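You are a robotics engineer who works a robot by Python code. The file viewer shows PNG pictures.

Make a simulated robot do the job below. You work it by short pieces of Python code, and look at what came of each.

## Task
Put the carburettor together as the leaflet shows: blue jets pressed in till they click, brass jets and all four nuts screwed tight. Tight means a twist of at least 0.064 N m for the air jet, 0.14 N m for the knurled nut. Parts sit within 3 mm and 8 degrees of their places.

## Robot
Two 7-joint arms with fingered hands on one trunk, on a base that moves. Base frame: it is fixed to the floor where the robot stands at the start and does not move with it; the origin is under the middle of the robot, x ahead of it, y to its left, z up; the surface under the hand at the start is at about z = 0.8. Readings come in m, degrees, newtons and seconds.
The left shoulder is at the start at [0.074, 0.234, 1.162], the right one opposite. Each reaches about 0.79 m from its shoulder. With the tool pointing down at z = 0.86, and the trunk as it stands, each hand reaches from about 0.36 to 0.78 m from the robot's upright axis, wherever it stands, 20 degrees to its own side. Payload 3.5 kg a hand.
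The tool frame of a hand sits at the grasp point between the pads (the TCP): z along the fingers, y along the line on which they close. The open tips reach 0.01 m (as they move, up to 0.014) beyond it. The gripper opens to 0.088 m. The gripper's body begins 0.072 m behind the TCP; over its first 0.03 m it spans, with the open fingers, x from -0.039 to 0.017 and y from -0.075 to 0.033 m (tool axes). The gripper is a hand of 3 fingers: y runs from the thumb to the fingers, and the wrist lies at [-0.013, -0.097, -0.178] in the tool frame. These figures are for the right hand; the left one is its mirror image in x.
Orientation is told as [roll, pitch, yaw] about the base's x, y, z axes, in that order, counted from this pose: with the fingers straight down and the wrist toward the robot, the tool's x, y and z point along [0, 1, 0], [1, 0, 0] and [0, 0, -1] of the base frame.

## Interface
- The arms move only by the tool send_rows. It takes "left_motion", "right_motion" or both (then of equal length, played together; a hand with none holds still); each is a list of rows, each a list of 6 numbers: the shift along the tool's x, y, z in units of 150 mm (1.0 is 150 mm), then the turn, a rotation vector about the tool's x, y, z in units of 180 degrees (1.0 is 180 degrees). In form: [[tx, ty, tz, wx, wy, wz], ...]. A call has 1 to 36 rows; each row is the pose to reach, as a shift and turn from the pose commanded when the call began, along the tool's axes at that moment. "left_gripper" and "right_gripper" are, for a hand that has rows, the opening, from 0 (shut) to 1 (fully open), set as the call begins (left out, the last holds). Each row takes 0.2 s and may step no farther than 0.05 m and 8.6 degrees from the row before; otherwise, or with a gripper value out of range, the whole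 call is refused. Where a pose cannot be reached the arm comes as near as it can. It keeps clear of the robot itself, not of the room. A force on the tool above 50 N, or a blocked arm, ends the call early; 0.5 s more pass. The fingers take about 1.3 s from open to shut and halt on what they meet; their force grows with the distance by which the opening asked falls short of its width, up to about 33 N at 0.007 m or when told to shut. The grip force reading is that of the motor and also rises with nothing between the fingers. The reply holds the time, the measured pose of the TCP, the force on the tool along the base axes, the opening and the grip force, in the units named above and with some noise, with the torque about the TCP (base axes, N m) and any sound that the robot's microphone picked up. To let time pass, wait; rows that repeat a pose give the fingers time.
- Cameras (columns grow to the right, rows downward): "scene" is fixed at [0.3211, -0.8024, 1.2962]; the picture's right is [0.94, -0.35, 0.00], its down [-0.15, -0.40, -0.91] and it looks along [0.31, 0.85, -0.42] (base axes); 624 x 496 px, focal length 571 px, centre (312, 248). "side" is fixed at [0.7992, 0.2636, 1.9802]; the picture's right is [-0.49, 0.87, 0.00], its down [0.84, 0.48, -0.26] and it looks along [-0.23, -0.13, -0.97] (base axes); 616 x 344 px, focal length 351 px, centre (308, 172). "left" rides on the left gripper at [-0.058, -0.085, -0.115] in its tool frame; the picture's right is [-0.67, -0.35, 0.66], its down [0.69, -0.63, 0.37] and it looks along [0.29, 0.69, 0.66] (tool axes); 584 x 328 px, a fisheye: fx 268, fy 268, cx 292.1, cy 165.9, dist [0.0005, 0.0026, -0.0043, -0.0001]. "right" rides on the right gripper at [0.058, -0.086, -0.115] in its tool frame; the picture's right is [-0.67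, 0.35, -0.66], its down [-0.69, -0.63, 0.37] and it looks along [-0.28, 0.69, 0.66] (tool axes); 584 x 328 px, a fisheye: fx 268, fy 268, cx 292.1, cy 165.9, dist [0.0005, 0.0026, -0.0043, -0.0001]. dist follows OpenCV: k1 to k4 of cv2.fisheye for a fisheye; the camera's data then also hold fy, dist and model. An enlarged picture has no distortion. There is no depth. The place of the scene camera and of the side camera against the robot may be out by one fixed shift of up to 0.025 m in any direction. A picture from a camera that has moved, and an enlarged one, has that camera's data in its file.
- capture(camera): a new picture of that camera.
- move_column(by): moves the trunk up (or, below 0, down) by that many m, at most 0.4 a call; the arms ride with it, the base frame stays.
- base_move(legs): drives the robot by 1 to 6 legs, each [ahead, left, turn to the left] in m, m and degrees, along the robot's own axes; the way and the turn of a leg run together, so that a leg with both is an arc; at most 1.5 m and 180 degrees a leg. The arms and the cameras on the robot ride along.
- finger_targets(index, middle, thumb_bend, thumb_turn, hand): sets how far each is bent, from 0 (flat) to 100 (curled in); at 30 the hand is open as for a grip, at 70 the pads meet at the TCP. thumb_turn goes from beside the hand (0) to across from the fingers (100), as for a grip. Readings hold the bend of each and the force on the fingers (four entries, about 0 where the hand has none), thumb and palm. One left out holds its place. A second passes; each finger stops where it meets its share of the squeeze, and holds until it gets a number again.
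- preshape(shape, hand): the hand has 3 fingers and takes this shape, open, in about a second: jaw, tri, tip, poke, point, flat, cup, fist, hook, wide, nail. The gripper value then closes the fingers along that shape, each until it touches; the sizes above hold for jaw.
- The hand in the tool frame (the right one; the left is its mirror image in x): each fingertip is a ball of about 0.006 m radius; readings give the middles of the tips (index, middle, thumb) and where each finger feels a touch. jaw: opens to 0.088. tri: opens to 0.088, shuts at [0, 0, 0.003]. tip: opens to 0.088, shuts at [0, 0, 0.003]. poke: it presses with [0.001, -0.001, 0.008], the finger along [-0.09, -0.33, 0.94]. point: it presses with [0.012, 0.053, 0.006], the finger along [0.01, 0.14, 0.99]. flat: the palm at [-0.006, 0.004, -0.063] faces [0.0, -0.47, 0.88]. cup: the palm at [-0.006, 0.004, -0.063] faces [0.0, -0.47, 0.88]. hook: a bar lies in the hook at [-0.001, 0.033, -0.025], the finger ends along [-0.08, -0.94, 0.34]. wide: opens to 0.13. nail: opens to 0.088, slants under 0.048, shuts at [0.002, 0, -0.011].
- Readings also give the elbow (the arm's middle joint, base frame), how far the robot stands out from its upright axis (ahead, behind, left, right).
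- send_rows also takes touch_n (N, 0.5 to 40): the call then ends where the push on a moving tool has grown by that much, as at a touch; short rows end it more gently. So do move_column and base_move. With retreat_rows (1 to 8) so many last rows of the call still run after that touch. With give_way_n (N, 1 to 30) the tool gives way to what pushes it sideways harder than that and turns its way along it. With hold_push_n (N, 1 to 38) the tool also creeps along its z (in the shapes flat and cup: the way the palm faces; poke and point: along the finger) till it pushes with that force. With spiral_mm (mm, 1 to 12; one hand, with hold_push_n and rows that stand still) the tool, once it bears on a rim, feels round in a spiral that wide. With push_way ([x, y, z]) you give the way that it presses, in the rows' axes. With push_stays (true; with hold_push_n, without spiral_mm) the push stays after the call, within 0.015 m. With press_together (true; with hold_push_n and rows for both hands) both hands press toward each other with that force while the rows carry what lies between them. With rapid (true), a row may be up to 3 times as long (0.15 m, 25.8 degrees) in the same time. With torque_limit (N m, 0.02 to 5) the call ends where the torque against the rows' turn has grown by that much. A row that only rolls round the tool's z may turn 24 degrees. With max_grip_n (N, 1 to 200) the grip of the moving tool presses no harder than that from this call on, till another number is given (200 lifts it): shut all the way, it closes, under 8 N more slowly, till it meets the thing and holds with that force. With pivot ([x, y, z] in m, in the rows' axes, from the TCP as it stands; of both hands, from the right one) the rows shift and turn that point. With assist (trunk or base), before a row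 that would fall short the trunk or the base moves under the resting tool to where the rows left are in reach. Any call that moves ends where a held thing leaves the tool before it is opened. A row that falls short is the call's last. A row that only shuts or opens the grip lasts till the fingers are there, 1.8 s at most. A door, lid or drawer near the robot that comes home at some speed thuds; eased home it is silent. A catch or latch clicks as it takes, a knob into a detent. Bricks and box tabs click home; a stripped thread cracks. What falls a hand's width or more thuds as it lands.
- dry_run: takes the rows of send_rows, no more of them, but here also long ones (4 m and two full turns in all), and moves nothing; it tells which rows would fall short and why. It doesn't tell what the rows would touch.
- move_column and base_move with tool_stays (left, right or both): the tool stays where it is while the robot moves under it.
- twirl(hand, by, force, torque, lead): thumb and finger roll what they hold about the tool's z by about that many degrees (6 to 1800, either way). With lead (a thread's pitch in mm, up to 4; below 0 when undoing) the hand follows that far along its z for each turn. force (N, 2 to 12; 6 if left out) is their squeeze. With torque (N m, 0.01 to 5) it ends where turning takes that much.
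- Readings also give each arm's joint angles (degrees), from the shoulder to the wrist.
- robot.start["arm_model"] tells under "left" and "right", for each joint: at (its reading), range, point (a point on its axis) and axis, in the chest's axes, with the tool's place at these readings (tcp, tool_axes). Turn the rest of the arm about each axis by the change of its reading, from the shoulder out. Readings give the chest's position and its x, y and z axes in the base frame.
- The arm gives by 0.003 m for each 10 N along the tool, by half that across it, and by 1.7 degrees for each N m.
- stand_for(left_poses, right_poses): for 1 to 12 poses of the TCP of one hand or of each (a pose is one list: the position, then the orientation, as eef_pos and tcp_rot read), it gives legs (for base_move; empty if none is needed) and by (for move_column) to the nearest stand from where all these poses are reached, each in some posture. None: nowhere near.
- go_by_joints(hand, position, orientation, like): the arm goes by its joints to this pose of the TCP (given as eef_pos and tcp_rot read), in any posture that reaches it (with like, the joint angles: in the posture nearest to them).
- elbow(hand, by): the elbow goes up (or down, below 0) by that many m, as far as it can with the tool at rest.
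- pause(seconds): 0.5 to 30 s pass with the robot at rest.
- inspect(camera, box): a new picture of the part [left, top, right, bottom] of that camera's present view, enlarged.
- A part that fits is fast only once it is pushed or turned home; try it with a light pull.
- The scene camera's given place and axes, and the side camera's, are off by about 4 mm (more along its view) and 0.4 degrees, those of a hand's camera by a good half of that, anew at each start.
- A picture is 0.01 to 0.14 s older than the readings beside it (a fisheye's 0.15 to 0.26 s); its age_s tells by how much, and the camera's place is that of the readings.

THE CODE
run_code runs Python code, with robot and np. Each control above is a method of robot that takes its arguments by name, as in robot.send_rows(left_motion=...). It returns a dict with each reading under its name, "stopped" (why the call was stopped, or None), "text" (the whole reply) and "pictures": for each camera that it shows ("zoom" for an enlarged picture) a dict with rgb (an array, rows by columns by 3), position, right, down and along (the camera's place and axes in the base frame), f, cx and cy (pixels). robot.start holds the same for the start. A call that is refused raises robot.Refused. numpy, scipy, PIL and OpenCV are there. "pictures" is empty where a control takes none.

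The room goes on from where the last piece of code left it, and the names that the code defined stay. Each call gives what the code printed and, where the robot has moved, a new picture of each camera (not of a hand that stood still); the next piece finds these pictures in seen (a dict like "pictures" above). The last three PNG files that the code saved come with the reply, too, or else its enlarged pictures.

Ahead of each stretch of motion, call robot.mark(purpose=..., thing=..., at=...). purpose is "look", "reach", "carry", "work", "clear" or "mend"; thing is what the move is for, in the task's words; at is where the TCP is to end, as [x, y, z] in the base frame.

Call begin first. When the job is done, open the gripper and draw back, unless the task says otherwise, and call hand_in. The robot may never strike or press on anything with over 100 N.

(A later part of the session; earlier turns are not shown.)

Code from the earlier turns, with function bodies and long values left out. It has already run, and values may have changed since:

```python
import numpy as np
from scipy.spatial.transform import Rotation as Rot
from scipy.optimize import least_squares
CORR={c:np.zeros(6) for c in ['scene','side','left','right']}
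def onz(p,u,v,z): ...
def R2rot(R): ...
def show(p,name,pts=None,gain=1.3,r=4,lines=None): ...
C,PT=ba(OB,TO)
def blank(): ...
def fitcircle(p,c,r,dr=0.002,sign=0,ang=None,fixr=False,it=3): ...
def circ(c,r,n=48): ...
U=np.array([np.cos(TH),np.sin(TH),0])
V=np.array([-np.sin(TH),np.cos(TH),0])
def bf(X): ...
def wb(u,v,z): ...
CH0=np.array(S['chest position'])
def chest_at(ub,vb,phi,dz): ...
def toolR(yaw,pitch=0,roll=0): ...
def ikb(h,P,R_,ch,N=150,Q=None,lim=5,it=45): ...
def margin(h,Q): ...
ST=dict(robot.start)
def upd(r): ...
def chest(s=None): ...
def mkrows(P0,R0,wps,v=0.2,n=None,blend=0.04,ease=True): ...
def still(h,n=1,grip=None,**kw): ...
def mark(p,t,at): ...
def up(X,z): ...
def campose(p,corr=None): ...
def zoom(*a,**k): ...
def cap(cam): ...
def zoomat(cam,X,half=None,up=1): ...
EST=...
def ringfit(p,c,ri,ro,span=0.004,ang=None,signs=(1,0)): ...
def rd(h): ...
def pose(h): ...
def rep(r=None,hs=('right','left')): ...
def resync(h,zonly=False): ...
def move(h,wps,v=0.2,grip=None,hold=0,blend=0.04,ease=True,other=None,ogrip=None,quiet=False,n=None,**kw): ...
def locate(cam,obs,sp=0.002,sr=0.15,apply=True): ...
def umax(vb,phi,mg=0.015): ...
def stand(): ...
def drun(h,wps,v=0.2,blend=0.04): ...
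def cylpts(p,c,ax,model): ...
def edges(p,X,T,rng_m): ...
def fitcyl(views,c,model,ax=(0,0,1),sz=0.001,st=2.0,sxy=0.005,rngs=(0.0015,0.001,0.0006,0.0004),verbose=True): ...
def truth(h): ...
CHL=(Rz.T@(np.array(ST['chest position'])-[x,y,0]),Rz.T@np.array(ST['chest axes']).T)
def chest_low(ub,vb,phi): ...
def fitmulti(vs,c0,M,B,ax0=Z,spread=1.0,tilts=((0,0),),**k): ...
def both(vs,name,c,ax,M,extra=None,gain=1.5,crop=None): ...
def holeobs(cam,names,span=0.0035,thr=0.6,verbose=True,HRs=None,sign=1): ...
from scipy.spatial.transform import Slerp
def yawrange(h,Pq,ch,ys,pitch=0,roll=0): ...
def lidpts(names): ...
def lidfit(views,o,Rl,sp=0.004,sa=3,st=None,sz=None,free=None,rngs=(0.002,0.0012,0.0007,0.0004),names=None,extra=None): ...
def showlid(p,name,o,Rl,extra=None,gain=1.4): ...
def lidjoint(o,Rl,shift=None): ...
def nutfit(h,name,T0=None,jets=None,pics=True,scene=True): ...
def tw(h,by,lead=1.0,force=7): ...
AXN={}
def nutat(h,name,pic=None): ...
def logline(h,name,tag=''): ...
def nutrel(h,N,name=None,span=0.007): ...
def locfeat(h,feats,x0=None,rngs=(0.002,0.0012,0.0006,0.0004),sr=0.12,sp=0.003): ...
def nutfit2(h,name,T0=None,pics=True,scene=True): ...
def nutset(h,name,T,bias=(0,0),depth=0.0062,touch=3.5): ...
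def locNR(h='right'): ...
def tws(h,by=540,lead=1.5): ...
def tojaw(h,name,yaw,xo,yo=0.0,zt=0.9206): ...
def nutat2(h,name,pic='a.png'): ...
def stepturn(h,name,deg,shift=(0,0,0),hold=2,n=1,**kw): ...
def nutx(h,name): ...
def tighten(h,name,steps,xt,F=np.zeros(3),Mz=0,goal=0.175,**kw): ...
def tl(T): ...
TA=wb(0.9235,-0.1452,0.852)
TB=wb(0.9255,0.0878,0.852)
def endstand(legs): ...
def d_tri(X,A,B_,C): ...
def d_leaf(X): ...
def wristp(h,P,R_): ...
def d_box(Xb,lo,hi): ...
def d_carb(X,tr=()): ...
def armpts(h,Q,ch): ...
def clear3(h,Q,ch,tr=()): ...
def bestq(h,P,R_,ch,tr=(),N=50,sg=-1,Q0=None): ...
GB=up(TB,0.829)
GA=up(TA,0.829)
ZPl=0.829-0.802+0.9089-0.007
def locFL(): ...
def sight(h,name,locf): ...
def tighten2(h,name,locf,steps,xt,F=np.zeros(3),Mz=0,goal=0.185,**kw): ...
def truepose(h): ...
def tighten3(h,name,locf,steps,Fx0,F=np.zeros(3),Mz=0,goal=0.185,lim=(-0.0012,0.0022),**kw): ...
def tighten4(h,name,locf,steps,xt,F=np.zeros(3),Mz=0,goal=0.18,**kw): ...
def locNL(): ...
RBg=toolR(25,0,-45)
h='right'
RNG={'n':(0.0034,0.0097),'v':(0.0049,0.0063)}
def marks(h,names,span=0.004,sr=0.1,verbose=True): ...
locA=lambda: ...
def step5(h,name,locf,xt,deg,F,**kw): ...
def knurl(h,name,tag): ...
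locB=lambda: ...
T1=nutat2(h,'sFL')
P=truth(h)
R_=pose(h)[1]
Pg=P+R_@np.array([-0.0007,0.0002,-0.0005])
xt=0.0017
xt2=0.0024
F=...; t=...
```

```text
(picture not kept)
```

```python
import inspect as _i
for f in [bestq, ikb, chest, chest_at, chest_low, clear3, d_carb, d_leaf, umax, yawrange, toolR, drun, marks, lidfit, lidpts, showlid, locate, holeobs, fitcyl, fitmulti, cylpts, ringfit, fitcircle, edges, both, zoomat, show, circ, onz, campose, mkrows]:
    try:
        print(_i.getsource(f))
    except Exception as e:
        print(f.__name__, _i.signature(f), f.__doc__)
print(stand()); print({k:v for k,v in ST.items() if k!='text'})
```

```text
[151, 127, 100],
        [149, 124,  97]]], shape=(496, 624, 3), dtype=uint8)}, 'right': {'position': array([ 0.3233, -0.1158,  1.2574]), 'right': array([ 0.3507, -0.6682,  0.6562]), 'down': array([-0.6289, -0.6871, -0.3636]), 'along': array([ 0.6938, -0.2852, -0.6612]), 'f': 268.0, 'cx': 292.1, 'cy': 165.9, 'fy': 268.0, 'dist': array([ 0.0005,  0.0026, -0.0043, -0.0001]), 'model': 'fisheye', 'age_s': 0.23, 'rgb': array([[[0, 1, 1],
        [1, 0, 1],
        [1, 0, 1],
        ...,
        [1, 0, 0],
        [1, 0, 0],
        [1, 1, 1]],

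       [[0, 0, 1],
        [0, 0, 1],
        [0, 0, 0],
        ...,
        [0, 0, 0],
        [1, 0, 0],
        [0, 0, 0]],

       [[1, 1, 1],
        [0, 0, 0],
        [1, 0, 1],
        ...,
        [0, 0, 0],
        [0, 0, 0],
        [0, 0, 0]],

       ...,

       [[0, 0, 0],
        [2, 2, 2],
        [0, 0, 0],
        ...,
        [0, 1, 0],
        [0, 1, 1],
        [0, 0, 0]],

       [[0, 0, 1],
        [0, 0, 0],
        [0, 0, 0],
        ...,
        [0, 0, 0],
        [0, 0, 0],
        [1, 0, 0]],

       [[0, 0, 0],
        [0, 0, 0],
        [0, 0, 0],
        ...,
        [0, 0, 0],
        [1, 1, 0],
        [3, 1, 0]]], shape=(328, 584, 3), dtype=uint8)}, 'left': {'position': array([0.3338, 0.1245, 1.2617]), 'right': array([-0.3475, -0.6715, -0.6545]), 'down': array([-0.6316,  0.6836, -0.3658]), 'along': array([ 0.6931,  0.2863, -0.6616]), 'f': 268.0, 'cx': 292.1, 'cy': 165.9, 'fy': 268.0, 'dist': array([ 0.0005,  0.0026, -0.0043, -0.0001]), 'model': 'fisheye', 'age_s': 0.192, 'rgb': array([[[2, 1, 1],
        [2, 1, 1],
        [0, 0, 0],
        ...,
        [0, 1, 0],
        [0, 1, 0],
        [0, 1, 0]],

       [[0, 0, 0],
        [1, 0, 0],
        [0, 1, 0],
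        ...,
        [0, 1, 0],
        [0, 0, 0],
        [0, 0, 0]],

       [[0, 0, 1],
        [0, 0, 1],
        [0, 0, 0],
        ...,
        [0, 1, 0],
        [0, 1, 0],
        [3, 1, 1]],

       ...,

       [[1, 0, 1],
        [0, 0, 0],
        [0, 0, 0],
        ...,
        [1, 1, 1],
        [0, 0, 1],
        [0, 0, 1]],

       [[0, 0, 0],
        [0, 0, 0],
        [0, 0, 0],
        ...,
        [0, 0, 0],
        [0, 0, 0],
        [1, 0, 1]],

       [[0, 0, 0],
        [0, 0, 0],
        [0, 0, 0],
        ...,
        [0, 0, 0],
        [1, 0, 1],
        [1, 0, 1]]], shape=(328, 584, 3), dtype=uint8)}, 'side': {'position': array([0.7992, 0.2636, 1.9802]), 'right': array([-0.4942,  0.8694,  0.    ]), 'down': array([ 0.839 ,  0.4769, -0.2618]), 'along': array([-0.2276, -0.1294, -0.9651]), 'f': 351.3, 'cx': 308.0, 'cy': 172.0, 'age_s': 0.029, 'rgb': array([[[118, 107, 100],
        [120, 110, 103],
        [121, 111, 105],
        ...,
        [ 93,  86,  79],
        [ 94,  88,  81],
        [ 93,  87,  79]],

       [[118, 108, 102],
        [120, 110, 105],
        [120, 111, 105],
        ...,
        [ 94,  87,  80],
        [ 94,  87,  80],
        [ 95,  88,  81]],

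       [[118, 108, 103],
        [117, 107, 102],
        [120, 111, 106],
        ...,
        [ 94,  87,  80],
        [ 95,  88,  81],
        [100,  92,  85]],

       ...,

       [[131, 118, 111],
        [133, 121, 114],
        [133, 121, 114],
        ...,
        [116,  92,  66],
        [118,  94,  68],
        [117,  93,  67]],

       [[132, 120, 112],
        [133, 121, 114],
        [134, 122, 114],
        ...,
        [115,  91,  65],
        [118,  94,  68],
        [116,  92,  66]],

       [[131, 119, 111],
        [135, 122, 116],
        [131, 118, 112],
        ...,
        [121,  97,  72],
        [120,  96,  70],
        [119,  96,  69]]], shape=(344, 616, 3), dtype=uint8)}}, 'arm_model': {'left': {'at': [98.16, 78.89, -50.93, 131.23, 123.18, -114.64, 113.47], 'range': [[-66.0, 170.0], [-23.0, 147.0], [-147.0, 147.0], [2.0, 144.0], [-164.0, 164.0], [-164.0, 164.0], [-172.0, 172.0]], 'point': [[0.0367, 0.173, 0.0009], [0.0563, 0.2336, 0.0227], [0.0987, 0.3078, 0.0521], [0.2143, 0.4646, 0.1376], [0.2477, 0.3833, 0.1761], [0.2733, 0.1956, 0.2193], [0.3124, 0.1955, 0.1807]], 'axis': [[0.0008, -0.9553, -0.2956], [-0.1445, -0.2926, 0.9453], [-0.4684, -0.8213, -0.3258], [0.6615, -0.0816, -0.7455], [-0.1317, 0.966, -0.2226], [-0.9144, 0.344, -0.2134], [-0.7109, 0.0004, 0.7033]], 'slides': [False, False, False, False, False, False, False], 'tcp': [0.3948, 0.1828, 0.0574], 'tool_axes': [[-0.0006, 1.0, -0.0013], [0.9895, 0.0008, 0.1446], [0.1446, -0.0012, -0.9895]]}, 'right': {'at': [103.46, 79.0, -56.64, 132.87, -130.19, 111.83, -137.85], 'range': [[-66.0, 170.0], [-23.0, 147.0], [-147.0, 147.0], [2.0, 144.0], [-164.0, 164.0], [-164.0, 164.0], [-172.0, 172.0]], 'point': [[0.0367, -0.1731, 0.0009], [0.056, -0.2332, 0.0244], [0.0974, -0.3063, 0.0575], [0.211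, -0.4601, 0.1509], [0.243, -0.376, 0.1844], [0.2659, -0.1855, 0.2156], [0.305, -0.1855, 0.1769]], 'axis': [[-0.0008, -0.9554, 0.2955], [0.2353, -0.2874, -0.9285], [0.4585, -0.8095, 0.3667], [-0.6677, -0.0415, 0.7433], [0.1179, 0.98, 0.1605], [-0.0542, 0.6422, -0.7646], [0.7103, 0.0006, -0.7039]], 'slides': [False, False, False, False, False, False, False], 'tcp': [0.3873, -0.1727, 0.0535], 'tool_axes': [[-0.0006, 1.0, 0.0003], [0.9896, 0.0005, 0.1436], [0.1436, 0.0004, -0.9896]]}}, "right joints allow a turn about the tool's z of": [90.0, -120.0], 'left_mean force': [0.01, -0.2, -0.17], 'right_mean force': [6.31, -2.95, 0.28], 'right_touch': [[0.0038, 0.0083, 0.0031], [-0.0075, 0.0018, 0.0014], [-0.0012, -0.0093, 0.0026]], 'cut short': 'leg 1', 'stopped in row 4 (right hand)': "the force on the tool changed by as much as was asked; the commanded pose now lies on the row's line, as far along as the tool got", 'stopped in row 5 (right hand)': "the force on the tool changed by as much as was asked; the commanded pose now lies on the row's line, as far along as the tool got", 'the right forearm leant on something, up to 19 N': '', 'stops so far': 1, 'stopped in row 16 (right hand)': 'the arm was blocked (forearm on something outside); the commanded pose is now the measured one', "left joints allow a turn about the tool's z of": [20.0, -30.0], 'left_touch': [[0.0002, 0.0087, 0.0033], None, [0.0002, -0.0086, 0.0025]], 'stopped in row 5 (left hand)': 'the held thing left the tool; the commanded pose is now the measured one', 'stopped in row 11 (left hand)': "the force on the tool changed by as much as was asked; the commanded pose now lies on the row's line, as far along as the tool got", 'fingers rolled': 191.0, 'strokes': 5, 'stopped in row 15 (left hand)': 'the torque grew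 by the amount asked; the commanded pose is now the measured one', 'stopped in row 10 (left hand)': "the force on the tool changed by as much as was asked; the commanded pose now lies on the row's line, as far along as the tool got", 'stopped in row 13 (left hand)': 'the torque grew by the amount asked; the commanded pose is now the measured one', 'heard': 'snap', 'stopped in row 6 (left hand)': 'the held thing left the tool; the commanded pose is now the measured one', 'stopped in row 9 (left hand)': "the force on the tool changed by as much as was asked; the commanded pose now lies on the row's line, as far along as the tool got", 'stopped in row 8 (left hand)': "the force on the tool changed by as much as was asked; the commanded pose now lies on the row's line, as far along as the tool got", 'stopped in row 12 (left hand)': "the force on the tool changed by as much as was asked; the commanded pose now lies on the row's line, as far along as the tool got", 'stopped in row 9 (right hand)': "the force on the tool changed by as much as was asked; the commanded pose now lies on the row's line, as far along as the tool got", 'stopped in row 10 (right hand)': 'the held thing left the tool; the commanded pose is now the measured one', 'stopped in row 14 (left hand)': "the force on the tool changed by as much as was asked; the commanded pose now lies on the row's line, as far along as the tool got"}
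at 1155 s; pictures: none, as the robot has not moved
```

```python
print(stand())
```

```text
[  0.0668   0.1478 -14.9269]
at 1155 s; pictures: none, as the robot has not moved
```

```python
P,R_=pose('right'); print(bf(P),R2rot(R_), ST['right_joints'] if 'right_joints' in ST else [k for k in ST if 'joint' in k])
PKR=wb(0.488,-0.29,1.05)
w=[(P+[0,0,0.05],R_,0.02),(PKR,toolR(35))]
drun('right',w)
print(d_leaf(PKR))
for k in ST:
    if k.startswith('right_') or k.startswith('left_'): print(k,ST[k])
```

```text
[0.5421 0.0683 0.9211] [ 0.      0.     60.5269] ['left_joint angles', 'right_joint angles', "right joints allow a turn about the tool's z of", "left joints allow a turn about the tool's z of"]
13 rows: every row is in reach
leaflet clearance 0.148 at [0.542 0.068 0.921] part 0 wrist-shoulder 0.375 0.428
[0.2659]
left_eef_pos [0.7885, 0.4462, 1.0099]
left_tcp_rot [-45.2, 0.2, 43.7]
left_contact_force [0.5, -0.3, -0.4]
left_moment [-0.01, 0.0, 0.0]
left_opening 0.0386
left_gripper_force 0.0
left_shape tip
left_bend [52.0, 93.0, 53.0, 100.0]
left_finger forces [0.0, 0.0, 0.0, 0.1, 0.1, 0.0]
left_fingertips [[-0.0004, 0.0257, 0.003], [0.0079, -0.0027, -0.0403], [-0.0008, -0.0272, 0.003]]
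left_joint angles [82.6, 45.6, -61.0, 52.8, 68.7, -46.8, 102.6]
left_elbow [0.3403, 0.5392, 1.127]
right_eef_pos [0.4919, 0.2399, 0.9189]
right_tcp_rot [-0.4, -0.2, 60.9]
right_contact_force [6.6, -3.7, 0.1]
right_moment [0.05, -0.05, 0.21]
right_opening 0.0055
right_gripper_force 26.1
right_shape jaw
right_bend [65.0, 71.0, 63.0, 100.0]
right_finger forces [22.8, 5.5, 0.0, 0.1, 27.6, 0.0]
right_fingertips [[0.0046, 0.0116, 0.0031], [-0.0096, 0.0028, 0.0023], [-0.0025, -0.0123, 0.0015]]
right_joint angles [80.1, 36.8, -67.4, 103.2, 81.0, -69.2, 47.3]
right_elbow [0.3945, -0.1349, 1.0963]
left_mean force [0.01, -0.2, -0.17]
right_mean force [6.31, -2.95, 0.28]
right_touch [[0.0038, 0.0083, 0.0031], [-0.0075, 0.0018, 0.0014], [-0.0012, -0.0093, 0.0026]]
left_touch [[0.0002, 0.0087, 0.0033], None, [0.0002, -0.0086, 0.0025]]
at 1155 s; pictures: scene, side
```

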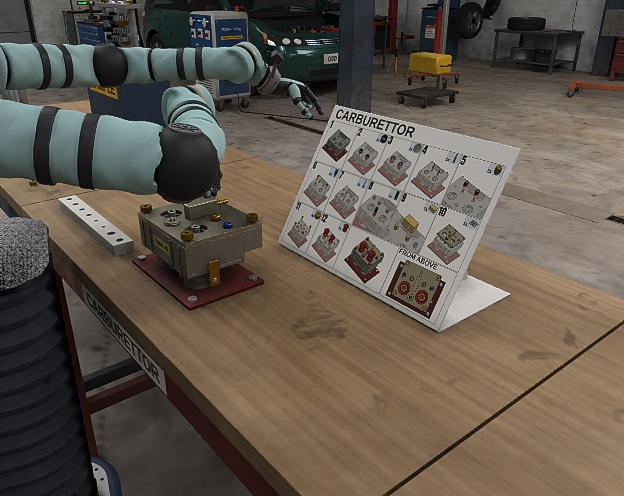

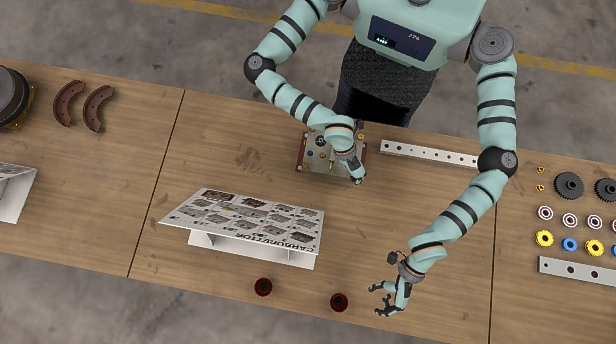

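```python
mark('clear','knurled nut',PKR)
still('right',1,grip=0.032,max_grip_n=200)
P,R_=pose('right')
r=move('right',[(P+[0,0,0.06],R_,0.02),(PKR,toolR(35))],v=0.2,hold=1)
```

```text
> right_mean force: [2.03, -0.66, -0.34]
  > stops so far: 1
R t=1157.8 est [0.5421 0.0683 0.9211] rd-est [ 1.4 -2.4 -1.7] [-0.1 -0.5  1.2] F [0.1, 0.2, -0.2] M [-0.02, -0.04, -0.03] open 0.0338 gf 0.1 ff [0.1, 0.0, 0.0, 0.0, 0.0, 0.0] q [ 80  37 -67 103  82 -69  46] elz 1.1
  > stops so far: 1
R t=1161.5 est [ 0.488 -0.29   1.05 ] rd-est [-1.7  0.3 -0.6] [-0.2  0.   0.1] F [-0.1, 0.9, -0.2] M [0.02, 0.02, -0.01] open 0.0339 gf 0.0 ff [0.0, 0.1, 0.0, 0.1, 0.1, 0.0] q [ 68  87 -46  98 132 -76  -2] elz 1.18
at 1162 s; pictures: scene, right, side
```

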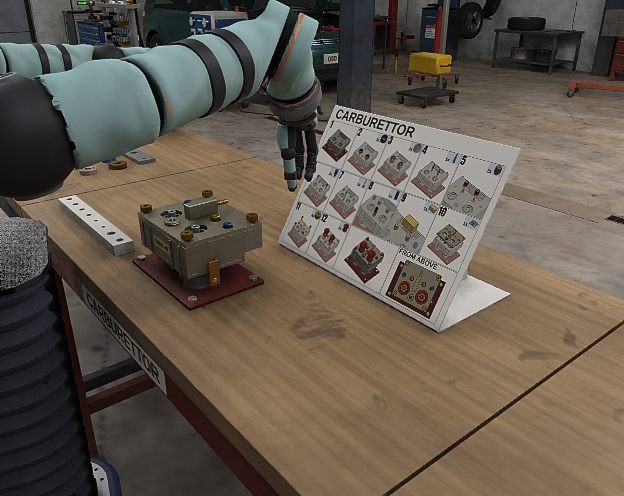

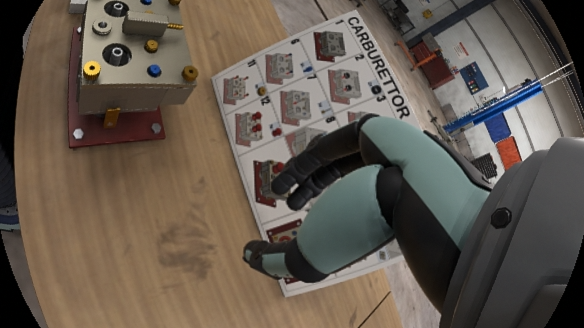

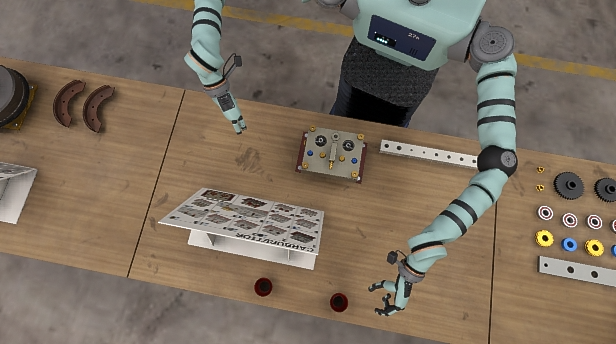

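```python
blank() if False else None
p=zoom('scene',[280,200,400,300]); show(p,'a.png')
p=zoomat('scene',PT['boreR']*[1,1,0]+[0,0.03,0.9],half=70); show(p,'b.png')
pl=cap('left'); show(pl,'c.png',pts=[TA,TB])
print(bf(TA),bf(TB),bf(GA),bf(GB),ZPl)
```

```text
[ 0.9235 -0.1452  0.852 ] [0.9255 0.0878 0.852 ] [ 0.9235 -0.1452  0.829 ] [0.9255 0.0878 0.829 ] 0.9289
at 1162 s; pictures: a.png, b.png, c.png
```

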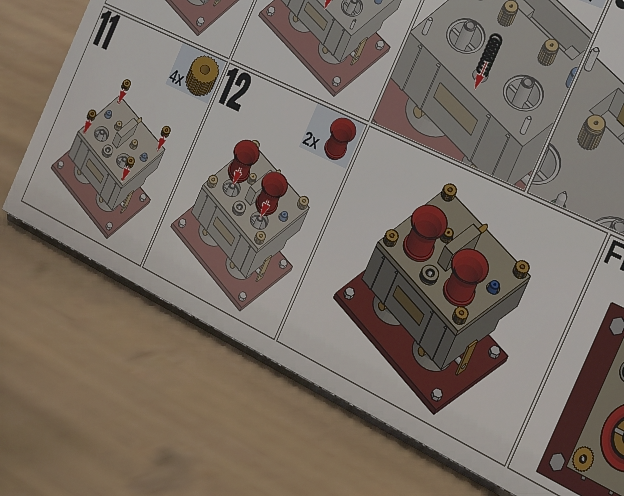

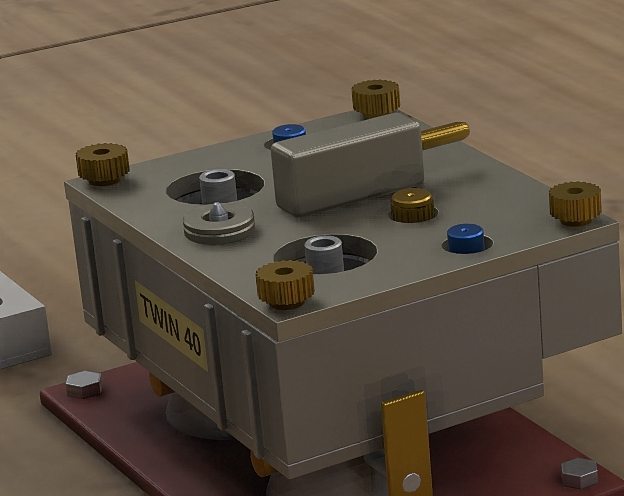

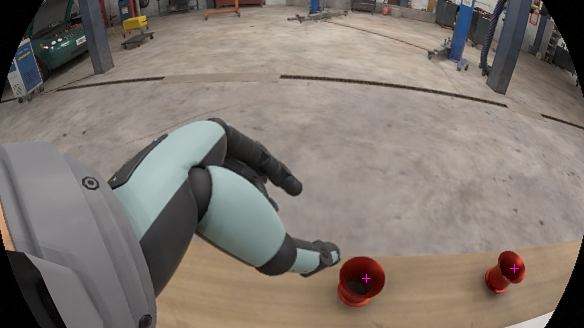

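```python
pB=zoomat('left',TB-[0,0,0.02],half=42); show(pB,'a.png',pts=[TB],gain=1.6)
pA=zoomat('left',TA-[0,0,0.02],half=32); show(pA,'b.png',pts=[TA],gain=1.6)
zl=0.9089
for n in('boreR','boreL'):
    X=up(PT[n],zl); p=zoomat('scene',X); c,r,e=fitcircle(p,X,0.01945,dr=0.0015,sign=0); c2,r2,e2=fitcircle(p,X,0.01945,dr=0.0015,sign=0,fixr=True)
    print(n,bf(c),r,e,bf(c2),e2)
pr=zoomat('right',up((PT['boreR']+PT['boreL'])/2,zl),half=70); show(pr,'c.png',lines=[circ(up(PT[n],zl),0.01945) for n in('boreR','boreL')])
print({k:bf(v) for k,v in PT.items()})
```

```text
boreR [ 0.4503 -0.0536  0.9089] 0.019240651441545412 0.00012125291001221887 [ 0.4501 -0.0536  0.9089] 0.0001865108186843347
boreL [0.4494 0.0362 0.9089] 0.019254906365299633 0.00014129117666350152 [0.4494 0.0363 0.9089] 0.00015925439281239996
{'cNL': array([0.4053, 0.0799, 0.9015]), 'cNR': array([ 0.4049, -0.099 ,  0.9015]), 'cFR': array([ 0.5534, -0.0994,  0.9015]), 'cFL': array([0.5538, 0.0797, 0.9015]), 'pump': array([ 0.4284, -0.0096,  0.9015]), 'blueL': array([0.4964, 0.061 , 0.9015]), 'airL': array([0.4963, 0.0211, 0.9015]), 'airR': array([ 0.4962, -0.0407,  0.9015]), 'blueR': array([ 0.4961, -0.0805,  0.9015]), 'boreR': array([ 0.449 , -0.0544,  0.9015]), 'boreL': array([0.4492, 0.0351, 0.9015]), 'venAt': array([ 0.4828, -0.2046,  0.8384]), 'venBt': array([ 0.5779, -0.3065,  0.8384]), 'nut1': array([ 0.5975, -0.2089,  0.815 ]), 'nut2': array([ 0.432 , -0.5319,  0.8151]), 'ch1': array([ 0.4479, -0.3919,  0.8278]), 'nut3': array([0.7751, 0.1167, 0.8149]), 'nut4': array([0.7823, 0.2429, 0.8148]), 'lfTL': array([ 0.808 , -0.0035,  1.0655]), 'lfTR': array([ 0.8017, -0.4228,  1.0662]), 'lfBR': array([ 0.652 , -0.4208,  0.8078]), 'lfBL': array([ 0.6553, -0.0039,  0.8076]), 'rkNR': array([0.3755, 0.1499, 0.826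 ]), 'lidH1': array([0.6866, 0.1807, 0.8096]), 'lidH2': array([0.6858, 0.3063, 0.8096]), 'tubeL': array([0.3962, 0.4688, 0.8676]), 'tubeR': array([0.3961, 0.4266, 0.8673]), 'air2': array([0.396 , 0.3836, 0.8414]), 'air1': array([0.3959, 0.3406, 0.8413]), 'blue2': array([0.3956, 0.2977, 0.8395]), 'blue1': array([0.3955, 0.255 , 0.8394]), 'plunger': array([0.3956, 0.2125, 0.8754]), 'spring': array([0.3953, 0.1692, 0.847 ]), 'sNL': array([0.4168, 0.0682, 0.9178]), 'sNR': array([ 0.4166, -0.0875,  0.9186]), 'sFR': array([ 0.5422, -0.0872,  0.9182]), 'sFL': array([0.542 , 0.0679, 0.9178]), 'ch2': array([ 0.8048, -0.4805,  0.8278]), 'float': array([ 0.9321, -0.3316,  0.8301]), 'ch1b': array([ 0.3739, -0.4187,  0.8278]), 'lidH3': array([0.5303, 0.3053, 0.8095]), 'lidH4': array([0.531 , 0.1798, 0.8095]), 'rp': array([0.3957, 0.2124, 0.8263]), 'jR': array([ 0.4962, -0.0407,  0.9175]), 'jL': array([0.4963, 0.0211, 0.9175]), 'bR': array([ 0.4961, -0.0805,  0.9153]), 'bL': array([0.4964, 0.061 , 0.9153]), 'rs': array([0.3955, 0.1698, 0.8263]), 'rb2': array([0.3956, 0.2975, 0.8263]), 'tNL': array([0.4168, 0.0682, 0.9183]), 'nFR': array([ 0.5421, -0.0873,  0.9223]), 'nNL': array([0.4166, 0.0679, 0.9224]), 'nFL': array([0.5425, 0.068 , 0.9225]), 'nNR': array([ 0.4163, -0.0875,  0.9225]), 'vL': array([0.4495, 0.0348, 0.9146]), 'vR': array([ 0.449 , -0.0544,  0.9146])}
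at 1162 s; pictures: a.png, b.png, c.png
```

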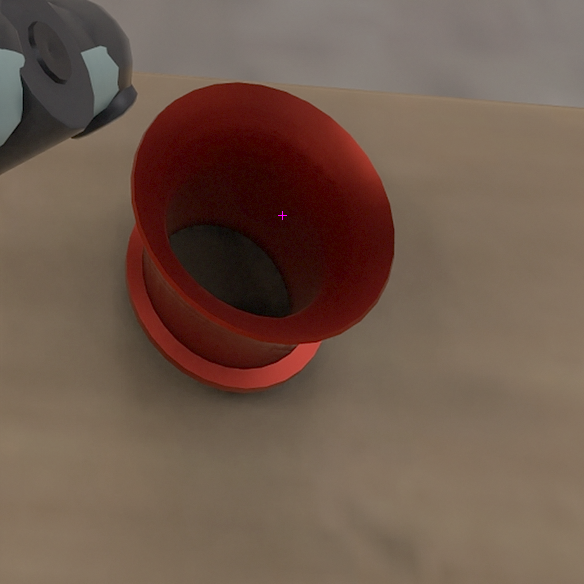

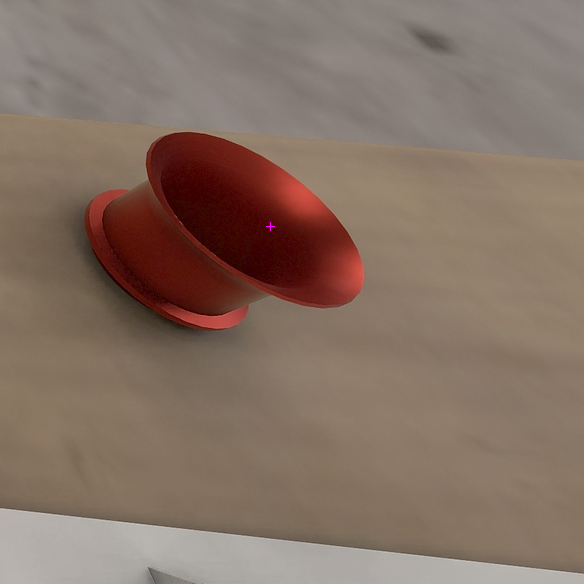

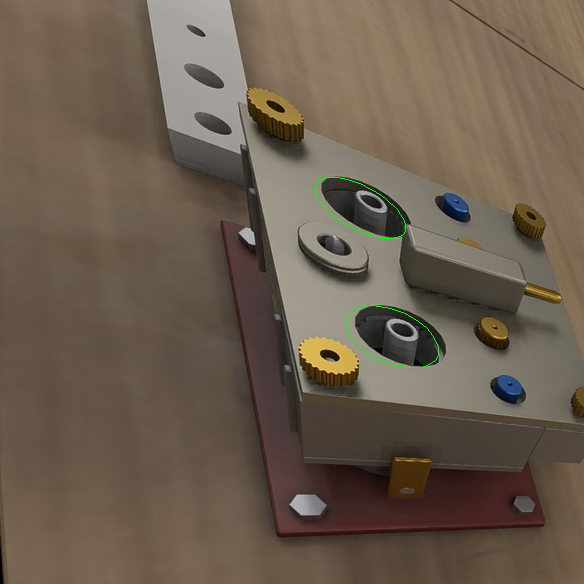

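```python
x=marks('right',['jR','bL','bR','vL','vR','nNL','nNR'])
```

```text
    vL score 1.86 d [3.68 1.43] r 6.37 e 0.03 True
    vR score 1.77 d [3.04 1.11] r 6.36 e 0.03 True
    nNL score 1.51 d [3.25 2.02] r 3.36 e 0.01 True
    nNR score 1.74 d [2.81 1.62] r 3.37 e 0.0 True
   used ['jR', 'bR', 'vL', 'vR', 'nNL', 'nNR']
  locate right dpos(bench) [-2.09 -1.33  0.09] drot [ 0.15  0.02 -0.14] res mm 1.05
at 1162 s; pictures: 3588_zoom.png, 3590_zoom.png, 3592_zoom.png
```

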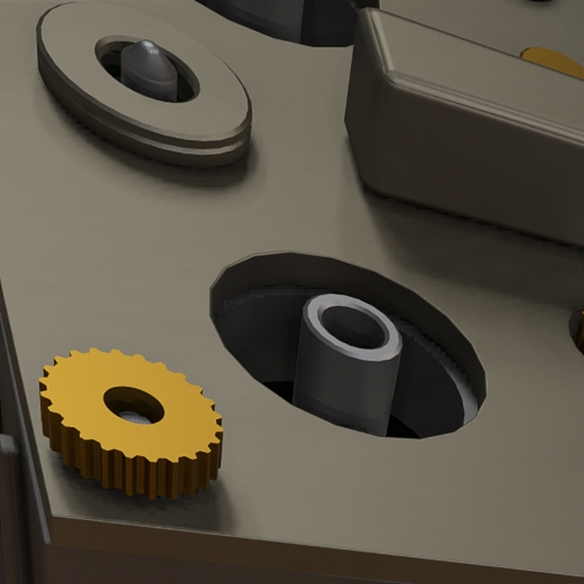

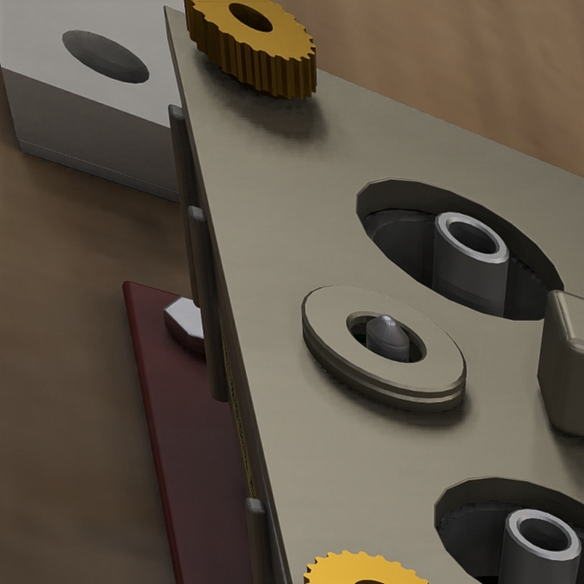

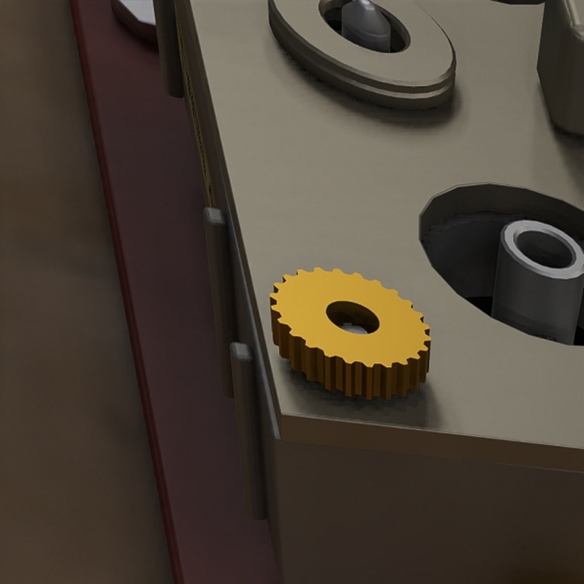

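```python
x=marks('right',['vL','vR','nNL','nNR','jR','nFR'],verbose=False)
HB={}
for n in('boreR','boreL'):
    X=up(PT[n],0.9089); ps=zoomat('scene',X); pr=zoomat('right',X,half=26,up=1.2)
    for z in(0.9080,0.9089,0.9098):
        a=fitcircle(ps,up(X,z)+(0.9089-z)*np.array([0.9,2.0,0]),0.0193,dr=0.0015,sign=0); b=fitcircle(pr,up(X,z),0.0193,dr=0.0015,sign=0)
        print(n,z,(bf(a[0]-PT[n])*1000)[:2].round(2),round(a[1]*1000,2),round(a[2]*1000,2),'|',(bf(b[0]-PT[n])*1000)[:2].round(2),round(b[1]*1000,2),round(b[2]*1000,2))
    # venturi top in scene
    v=PT['v'+n[-1]]; c,r,e=fitcircle(ps,v,RNG['v'][1],dr=0.0012,sign=0); print('  ven scene',(bf(c-v)*1000).round(2),r,e)
    c,r,e=fitcircle(pr,v,RNG['v'][1],dr=0.0012,sign=0); print('  ven right',(bf(c-v)*1000).round(2),r,e)
blank()
```

```text
locate right dpos(bench) [-2.2  -1.01 -0.2 ] drot [ 0.06 -0.01 -0.15] res mm 0.86
boreR 0.908 [2.29 2.78] 19.25 0.1 | [1.1  0.98] 19.53 0.09
boreR 0.9089 [1.32 0.85] 19.21 0.1 | [0.88 0.14] 19.46 0.08
boreR 0.9098 [ 0.34 -1.08] 19.17 0.1 | [ 0.66 -0.69] 19.39 0.08
  ven scene [-0.09 -0.31  0.  ] 0.006365112109587836 0.00010654706294553964
  ven right [ 0.04 -0.41  0.  ] 0.006344914220379709 3.1329527283143876e-05
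boreL 0.908 [1.11 3.19] 19.34 0.14 | [0.04 1.57] 19.51 0.1
boreL 0.9089 [0.18 1.12] 19.27 0.15 | [-0.18  0.41] 19.44 0.11
boreL 0.9098 [-0.79 -1.02] 19.22 0.15 | [-0.39 -0.74] 19.38 0.1
  ven scene [ 0.23 -0.15  0.  ] 0.00639301140742214 0.0001410158321636006
  ven right [ 0.38 -0.3   0.  ] 0.006355249558364089 2.789538124698017e-05
at 1162 s; pictures: z.png
```

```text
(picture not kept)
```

```python
PT['hR']=up(PT['boreR']+0.0008*U+0.0001*V,0.9093); PT['hL']=up(PT['boreL']-0.00035*U+0.0002*V,0.9093)
print(CHL[0],CH0, ST['trunk travel left (down, up)'])
for S in[(0.067,0.148,-15),(0.03,0.15,-15),(-0.03,0.15,-15),(-0.03,0.22,-20),(0.0,0.15,-35),(0.05,0.15,-35),(-0.03,0.15,-35)]:
    for low in(1,0):
        ch=chest_low(*S) if low else chest_at(*S,0)
        print(S,'low' if low else 'high')
        for yw in(-40,-20,0):
            print('   R',yw,bestq('left',up(PT['hR'],ZPl),toolR(yw,0,-45),ch),'| L',bestq('left',up(PT['hL'],ZPl),toolR(yw,0,-45),ch,tr=('boreR',)))
```

```text
[0.0632 0.0003 1.0278] [ 0.0161 -0.      1.1469] [-0.22, 0.235]
(0.067, 0.148, -15) low
   R -40 sc23 [119  53 -92 127  57 -34 132] lf187 tb127 cb12 mg17 el1.13 | L sc9 [ 66  51 -35 138  87 -76 103] lf189 tb58 cb7 mg6 el0.92
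   R -20 sc18 [  77   29  -47  133   69 -105  141] lf186 tb42 cb12 mg11 el0.91 | L None
   R 0 sc9 [ 165   25 -123  134   55  -58 -139] lf190 tb127 cb-0 mg5 el1.29 | L None
(0.067, 0.148, -15) high
   R -40 sc23 [ 102   41 -107  113   15  -23  155] lf187 tb127 cb12 mg17 el1.20 | L sc18 [  93   59 -102  125   21  -21  137] lf189 tb127 cb7 mg19 el1.18
   R -20 sc23 [ 73  37 -76 121  40 -67 142] lf186 tb127 cb12 mg23 el1.06 | L sc16 [ 41  42 -48 134  48 -75 114] lf191 tb96 cb14 mg10 el0.96
   R 0 sc11 [ 104   28 -104  123   46  -86 -161] lf190 tb127 cb-0 mg11 el1.19 | L sc13 [   7  -11  -28  136   23 -101   84] lf195 tb75 cb12 mg8 el0.85
(0.03, 0.15, -15) low
   R -40 sc23 [ 132   52 -109  120   46  -17  138] lf187 tb127 cb12 mg24 el1.18 | L sc18 [ 73  60 -43 132  88 -62  95] lf189 tb104 cb7 mg12 el0.97
   R -20 sc23 [116  50 -88 128  56 -59 157] lf186 tb127 cb12 mg15 el1.12 | L None
   R 0 sc11 [ 148   36 -114  130   59  -66 -157] lf190 tb127 cb-0 mg14 el1.24 | L None
(0.03, 0.15, -15) high
   R -40 sc23 [  97   42 -101  106   36  -17  127] lf187 tb127 cb12 mg38 el1.18 | L sc18 [ 83  59 -89 118  56 -20  97] lf189 tb127 cb7 mg26 el1.15
   R -20 sc23 [ 119   30 -125  114   10  -44 -157] lf186 tb127 cb12 mg15 el1.27 | L sc25 [ 51  49 -55 128  48 -63 116] lf191 tb127 cb14 mg16 el1.01
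   R 0 sc11 [ 115   26 -116  118   40  -71 -155] lf190 tb127 cb-0 mg17 el1.25 | L sc19 [ 125   31 -134  132   26  -73 -136] lf195 tb127 cb12 mg12 el1.30
(-0.03, 0.15, -15) low
   R -40 sc23 [117  54 -94 109  89 -22  87] lf187 tb127 cb12 mg35 el1.12 | L sc18 [ 126   70 -109  120  107  -12   63] lf189 tb127 cb7 mg24 el1.16
   R -20 sc23 [ 85  43 -53 118  68 -75 124] lf186 tb106 cb12 mg26 el0.97 | L sc22 [ 69  53 -37 130  76 -79 116] lf191 tb73 cb14 mg14 el0.94
   R 0 sc9 [ 145   40 -118  122   53  -55 -167] lf190 tb127 cb-0 mg5 el1.23 | L sc12 [ 155   50 -135  137   35  -50 -155] lf195 tb127 cb12 mg7 el1.27
(-0.03, 0.15, -15) high
   R -40 sc23 [ 83  41 -81  93  87 -25  67] lf187 tb127 cb12 mg51 el1.11 | L sc18 [  98   56 -108  105  145   -3    7] lf189 tb127 cb7 mg19 el1.20
   R -20 sc23 [ 79  41 -78 104  45 -45 127] lf186 tb127 cb12 mg40 el1.10 | L sc25 [ 79  58 -85 117  38 -37 131] lf191 tb127 cb14 mg27 el1.13
   R 0 sc11 [ 116   29 -120  109   34  -57 -161] lf190 tb127 cb-0 mg11 el1.25 | L sc23 [ 62  49 -66 123  40 -75 147] lf195 tb127 cb12 mg21 el1.05
(-0.03, 0.22, -20) low
   R -40 sc23 [ 137   44 -120  102   31   -3  152] lf187 tb127 cb12 mg20 el1.19 | L sc18 [ 138   60 -123  117   25   -3  150] lf189 tb127 cb7 mg22 el1.20
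   R -20 sc23 [ 126   46 -102  112   54  -43  155] lf186 tb127 cb12 mg17 el1.15 | L sc25 [120  64 -98 127  52 -45 150] lf191 tb127 cb14 mg17 el1.14
   R 0 sc11 [  93   33  -61  114   64 -102  162] lf190 tb126 cb-0 mg10 el0.99 | L sc17 [  71   34  -38  130   67 -120  153] lf195 tb28 cb6 mg14 el0.89
(-0.03, 0.22, -20) high
   R -40 sc23 [ 104   34 -111   86   24   -2  142] lf187 tb127 cb12 mg30 el1.20 | L sc18 [  98   51 -107  102   37   -5  121] lf189 tb127 cb7 mg40 el1.20
   R -20 sc23 [ 121   24 -131   96    4  -31 -149] lf186 tb127 cb12 mg16 el1.27 | L sc25 [ 93  52 -99 113  28 -39 154] lf191 tb127 cb14 mg18 el1.17
   R 0 sc11 [ 123   19 -127  100   40  -52 -153] lf190 tb127 cb-0 mg19 el1.27 | L sc23 [ 69  43 -71 118  40 -80 157] lf195 tb127 cb12 mg15 el1.06
(0.0, 0.15, -35) low
   R -40 sc21 [-47 134  64 127  63 -19 118] lf187 tb127 cb12 mg13 el1.15 | L sc11 [-26 114  41 137  89 -20  85] lf189 tb127 cb7 mg7 el1.13
   R -20 sc14 [-55 136  76 136  53 -52 158] lf186 tb127 cb12 mg8 el1.14 | L None
   R 0 None | L None
(0.0, 0.15, -35) high
   R -40 sc23 [  91   71 -104  120   15  -21  148] lf187 tb127 cb12 mg24 el1.19 | L sc18 [ 73  88 -90 130  27 -15 123] lf189 tb127 cb7 mg14 el1.18
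   R -20 sc23 [ 60  65 -67 129  36 -61 145] lf186 tb127 cb12 mg15 el1.09 | L sc10 [ 11  41  -9 138  58 -80  97] lf191 tb50 cb14 mg6 el0.91
   R 0 sc11 [  94   57 -105  132   41  -88 -162] lf190 tb127 cb-0 mg10 el1.19 | L None
(0.05, 0.15, -35) low
   R -40 sc14 [-49 135  69 135  52 -29 137] lf187 tb127 cb12 mg9 el1.15 | L None
   R -20 None | L None
   R 0 None | L None
(0.05, 0.15, -35) high
   R -40 sc23 [ 82  70 -93 129  25 -34 143] lf187 tb127 cb12 mg15 el1.16 | L sc11 [ 12  51 -12 137  74 -68  79] lf189 tb85 cb7 mg7 el0.95
   R -20 sc16 [  13  -12   -7  134   40 -105   73] lf186 tb29 cb12 mg10 el0.85 | L None
   R 0 sc11 [ 123   35 -133  137   46  -89 -126] lf190 tb127 cb-0 mg7 el1.29 | L None
(-0.03, 0.15, -35) low
   R -40 sc23 [ 131   86 -118  129   61  -17  115] lf187 tb127 cb12 mg15 el1.16 | L sc18 [ -2 122  12 133 120  -9  50] lf189 tb127 cb7 mg11 el1.17
   R -20 sc13 [-35 139  52 131  46 -38 163] lf186 tb127 cb12 mg8 el1.18 | L None
   R 0 None | L None
(-0.03, 0.15, -35) high
   R -40 sc23 [ 70  71 -77 115  57 -24  99] lf187 tb127 cb12 mg29 el1.13 | L sc18 [ 80  88 -97 124  32  -8 115] lf189 tb127 cb7 mg20 el1.19
   R -20 sc23 [ 70  69 -78 124  33 -51 148] lf186 tb127 cb12 mg20 el1.13 | L sc18 [  15    5   12  133   66 -107   73] lf191 tb35 cb14 mg11 el0.85
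   R 0 sc11 [ 37  41 -37 127  39 -97 142] lf190 tb85 cb-0 mg17 el0.95 | L sc9 [  11   -5    4  139   37 -104   81] lf195 tb81 cb12 mg5 el0.84
at 1162 s; pictures: none, as the robot has not moved
```

```python
mark('reach','red trumpet',GB)
r=upd(robot.preshape(shape='jaw',hand='left'))
Er=pose('right')
t0=ST['trunk travel left (down, up)'][0]
r=upd(robot.move_column(by=-0.11,tool_stays='right'))
dz=t0-ST['trunk travel left (down, up)'][0]
EST['left']=(EST['left'][0]+[0,0,dz],EST['left'][1])
rep(r); print(dz,ST['chest position'],ST['chest axes'][0],ST['trunk travel left (down, up)'],r['stopped'])
```

```text
> stops so far: 1
R t=1164.8 est [ 0.488 -0.29   1.05 ] rd-est [-1.8  0.7  0. ] [-0.1 -0.   0.1] F [-0.4, 0.3, 0.3] M [0.02, -0.01, 0.04] open 0.0339 gf 0.1 ff [0.0, 0.0, 0.0, 0.0, 0.0, 0.1] q [ 90  96 -40  98 148 -96  12] elz 1.1
L t=1164.8 est [0.8896 0.1647 0.9039] rd-est [-0.7 -3.3 -0.9] [-0.2  0.2 -0.4] F [-0.1, 0.1, -0.3] M [-0.02, 0.01, 0.03] open 0.0881 gf 0.1 ff [0.1, 0.0, 0.1, 0.1, 0.0, 0.0] q [ 74  44 -23  74  56 -74 104] elz 0.92
-0.11 [0.082, 0.167, 1.0201] [0.948, 0.0645, -0.3116] [-0.11, 0.345] None
at 1165 s; pictures: scene, left, side
```

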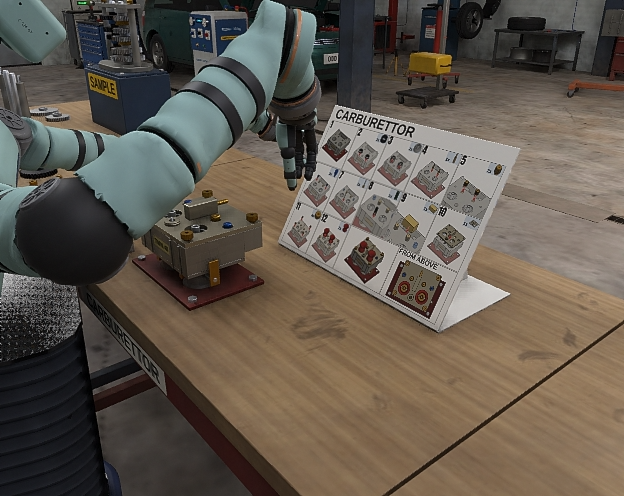

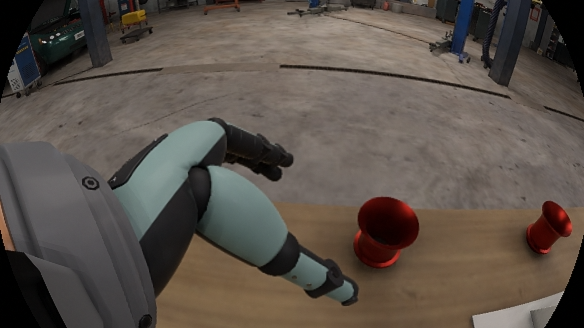

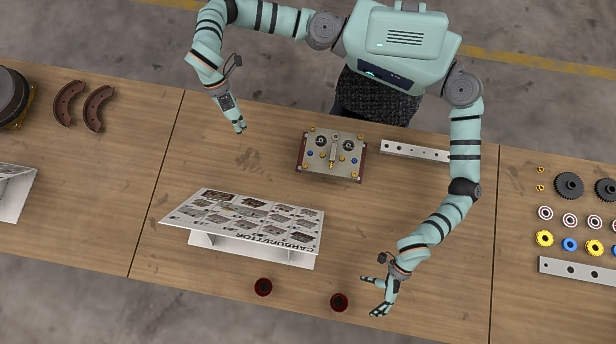

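```python
resync('left')
pB2=zoomat('left',TB-[0,0,0.024],half=48); pA2=zoomat('left',TA-[0,0,0.024],half=38)
show(pB2,'a.png',pts=[TB],gain=1.6); show(pA2,'b.png',pts=[TA],gain=1.6)
print(bf(pB2['tcp'][0]),bf(rd('left')[0]),bf(campose(pB2)[1]),bf(campose(pB)[1]))
print(bf(ST['left_elbow']))
```

```text
[0.889  0.1614 0.903 ] [0.889  0.1614 0.903 ] [0.7936 0.1642 1.0283] [0.7937 0.1665 1.1387]
[0.5283 0.4072 0.9206]
at 1165 s; pictures: a.png, b.png
```

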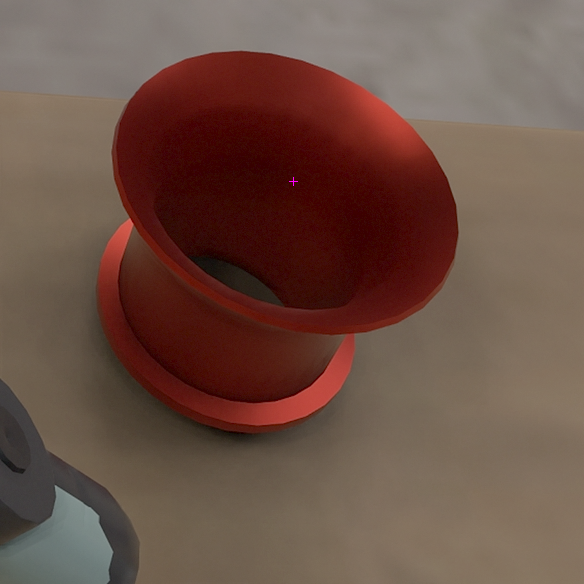

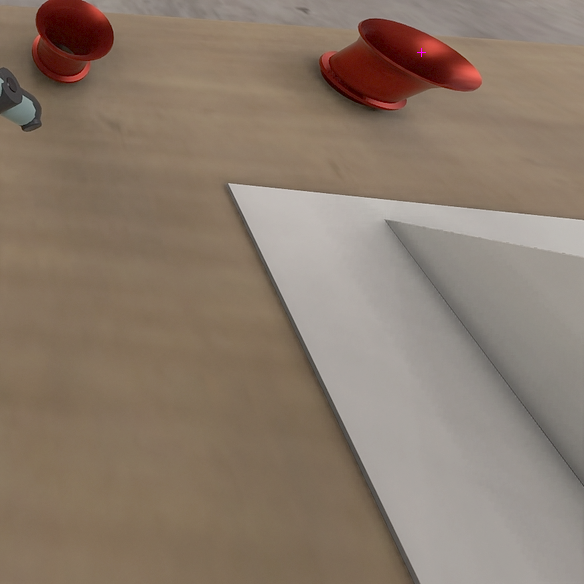

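```python
def pix_circle(p,uvs,z):
    X=np.array([onz(p,u,v,z) for u,v in uvs]); s=least_squares(lambda x:np.hypot(X[:,0]-x[0],X[:,1]-x[1])-x[2],[*X[:,:2].mean(0),0.025],x_scale=0.001)
    return np.r_[s.x[:2],z],s.x[2],np.abs(s.fun).max()
rimB2=[(114,150),(140,86),(232,51),(330,72),(417,130),(458,228),(420,305),(335,334),(228,311),(150,243)]
rimB1=[(131,190),(160,113),(235,83),(310,104),(372,162),(395,235),(370,312),(290,344),(200,322),(148,258)]
for z in(0.846,0.850,0.854,0.858):
    a=pix_circle(pB2,rimB2,z); b=pix_circle(pB,rimB1,z)
    print(z,bf(a[0]),round(a[1]*1000,2),round(a[2]*1000,2),bf(b[0]),round(b[1]*1000,2))
# with the rim at 0.852: heights of the other rings, from their being coaxial
c,r,_=pix_circle(pB2,rimB2,0.852); c,r,e=fitcircle(pB2,c,r,dr=0.001,sign=0); print(bf(c),r,e)
def ring_on_axis(p,uvs,c):
    f=lambda x:[np.hypot(*(onz(p,u,v,x[0])-c)[:2])-x[1] for u,v in uvs]
    s=least_squares(f,[c[2]-0.04,0.022],x_scale=0.001); return s.x,np.abs(s.fun).max()
print('flange top',ring_on_axis(pB2,[(130,220),(99,280),(110,335),(165,395),(250,426),(320,405),(351,362)],c))
print('waist foot',ring_on_axis(pB2,[(120,285),(135,333),(185,380),(250,403),(300,393),(330,362)],c))
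print('flange bot',ring_on_axis(pB2,[(97,300),(110,345),(165,403),(250,433),(315,414),(352,368)],c))
cB=c
```

```text
0.846 [0.9304 0.0872 0.846 ] 28.74 0.84 [0.93   0.0907 0.846 ] 28.81
0.85 [0.9274 0.0889 0.85  ] 28.11 0.82 [0.9281 0.0917 0.85  ] 28.42
0.854 [0.9244 0.0905 0.854 ] 27.48 0.8 [0.9262 0.0927 0.854 ] 28.02
0.858 [0.9214 0.0922 0.858 ] 26.85 0.78 [0.9244 0.0938 0.858 ] 27.63
[0.9258 0.0897 0.852 ] 0.027900267129338303 0.00019175984142955071
flange top (array([0.8122, 0.0231]), np.float64(0.00033532444004663944))
waist foot (array([0.8143, 0.0197]), np.float64(0.00028160345189054414))
flange bot (array([0.8108, 0.0235]), np.float64(0.0003416238728119886))
at 1165 s; pictures: none, as the robot has not moved
```

```python
def simpath(h,wps,ch,q0=None,tr=(),P0=None,R0=None,step=8):
    q=np.array(ST[h+'_joint angles'] if q0 is None else q0,float)[None]
    if P0 is None: P0,R0=pose(h)
    for w in wps:
        P1,R1=w[0],w[1]; sl=Slerp([0,1],Rot.from_matrix([R0,R1])); worst=[9,9,9,99]
        for t in np.linspace(0,1,step+1)[1:]:
            qq=ikb(h,P0+(P1-P0)*t,sl(t).as_matrix(),ch,Q=q,lim=2)
            if not len(qq): print('  unreachable at',bf(P0+(P1-P0)*t)); return q[0]
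            q=qq; dl,dt,dc,el=clear3(h,q,ch,tr); worst=np.minimum(worst,[dl[0],dt[0],dc[0],margin(h,q)[0]])
        print('  ',bf(P1),q[0].round(0).astype(int),'lf/tb/cb',(worst[:3]*1000).round(0),'mg',worst[3].round(0),'el',bf(el[0]).round(2)); P0,R0=P1,R1
    return q[0]
GB2=wb(0.926,0.089,0.830); sdir=RBg[:,0]*[1,1,0]; sdir/=np.linalg.norm(sdir); GB2=GB2+0.0014*sdir
wB=[(GB2-0.045*RBg[:,2],RBg,0.02),(GB2,RBg)]
q=simpath('left',wB,chest()); drun('left',wB,v=0.12)
print(bf(GB2))
```

```text
[0.912  0.1191 0.8618] [ 78  36 -27  59  47 -63 101] lf/tb/cb [106.  56.  66.] mg 57.0 el [0.54 0.36 0.92]
   [0.9254 0.0903 0.83  ] [ 82  30 -30  46  43 -54  98] lf/tb/cb [96. 28. 67.] mg 44.0 el [0.54 0.32 0.92]
7 rows: every row is in reach
leaflet clearance 0.096 at [0.925 0.09  0.83 ] part 9 wrist-shoulder 0.503 0.561
[0.9254 0.0903 0.83  ]
at 1165 s; pictures: scene, side
```

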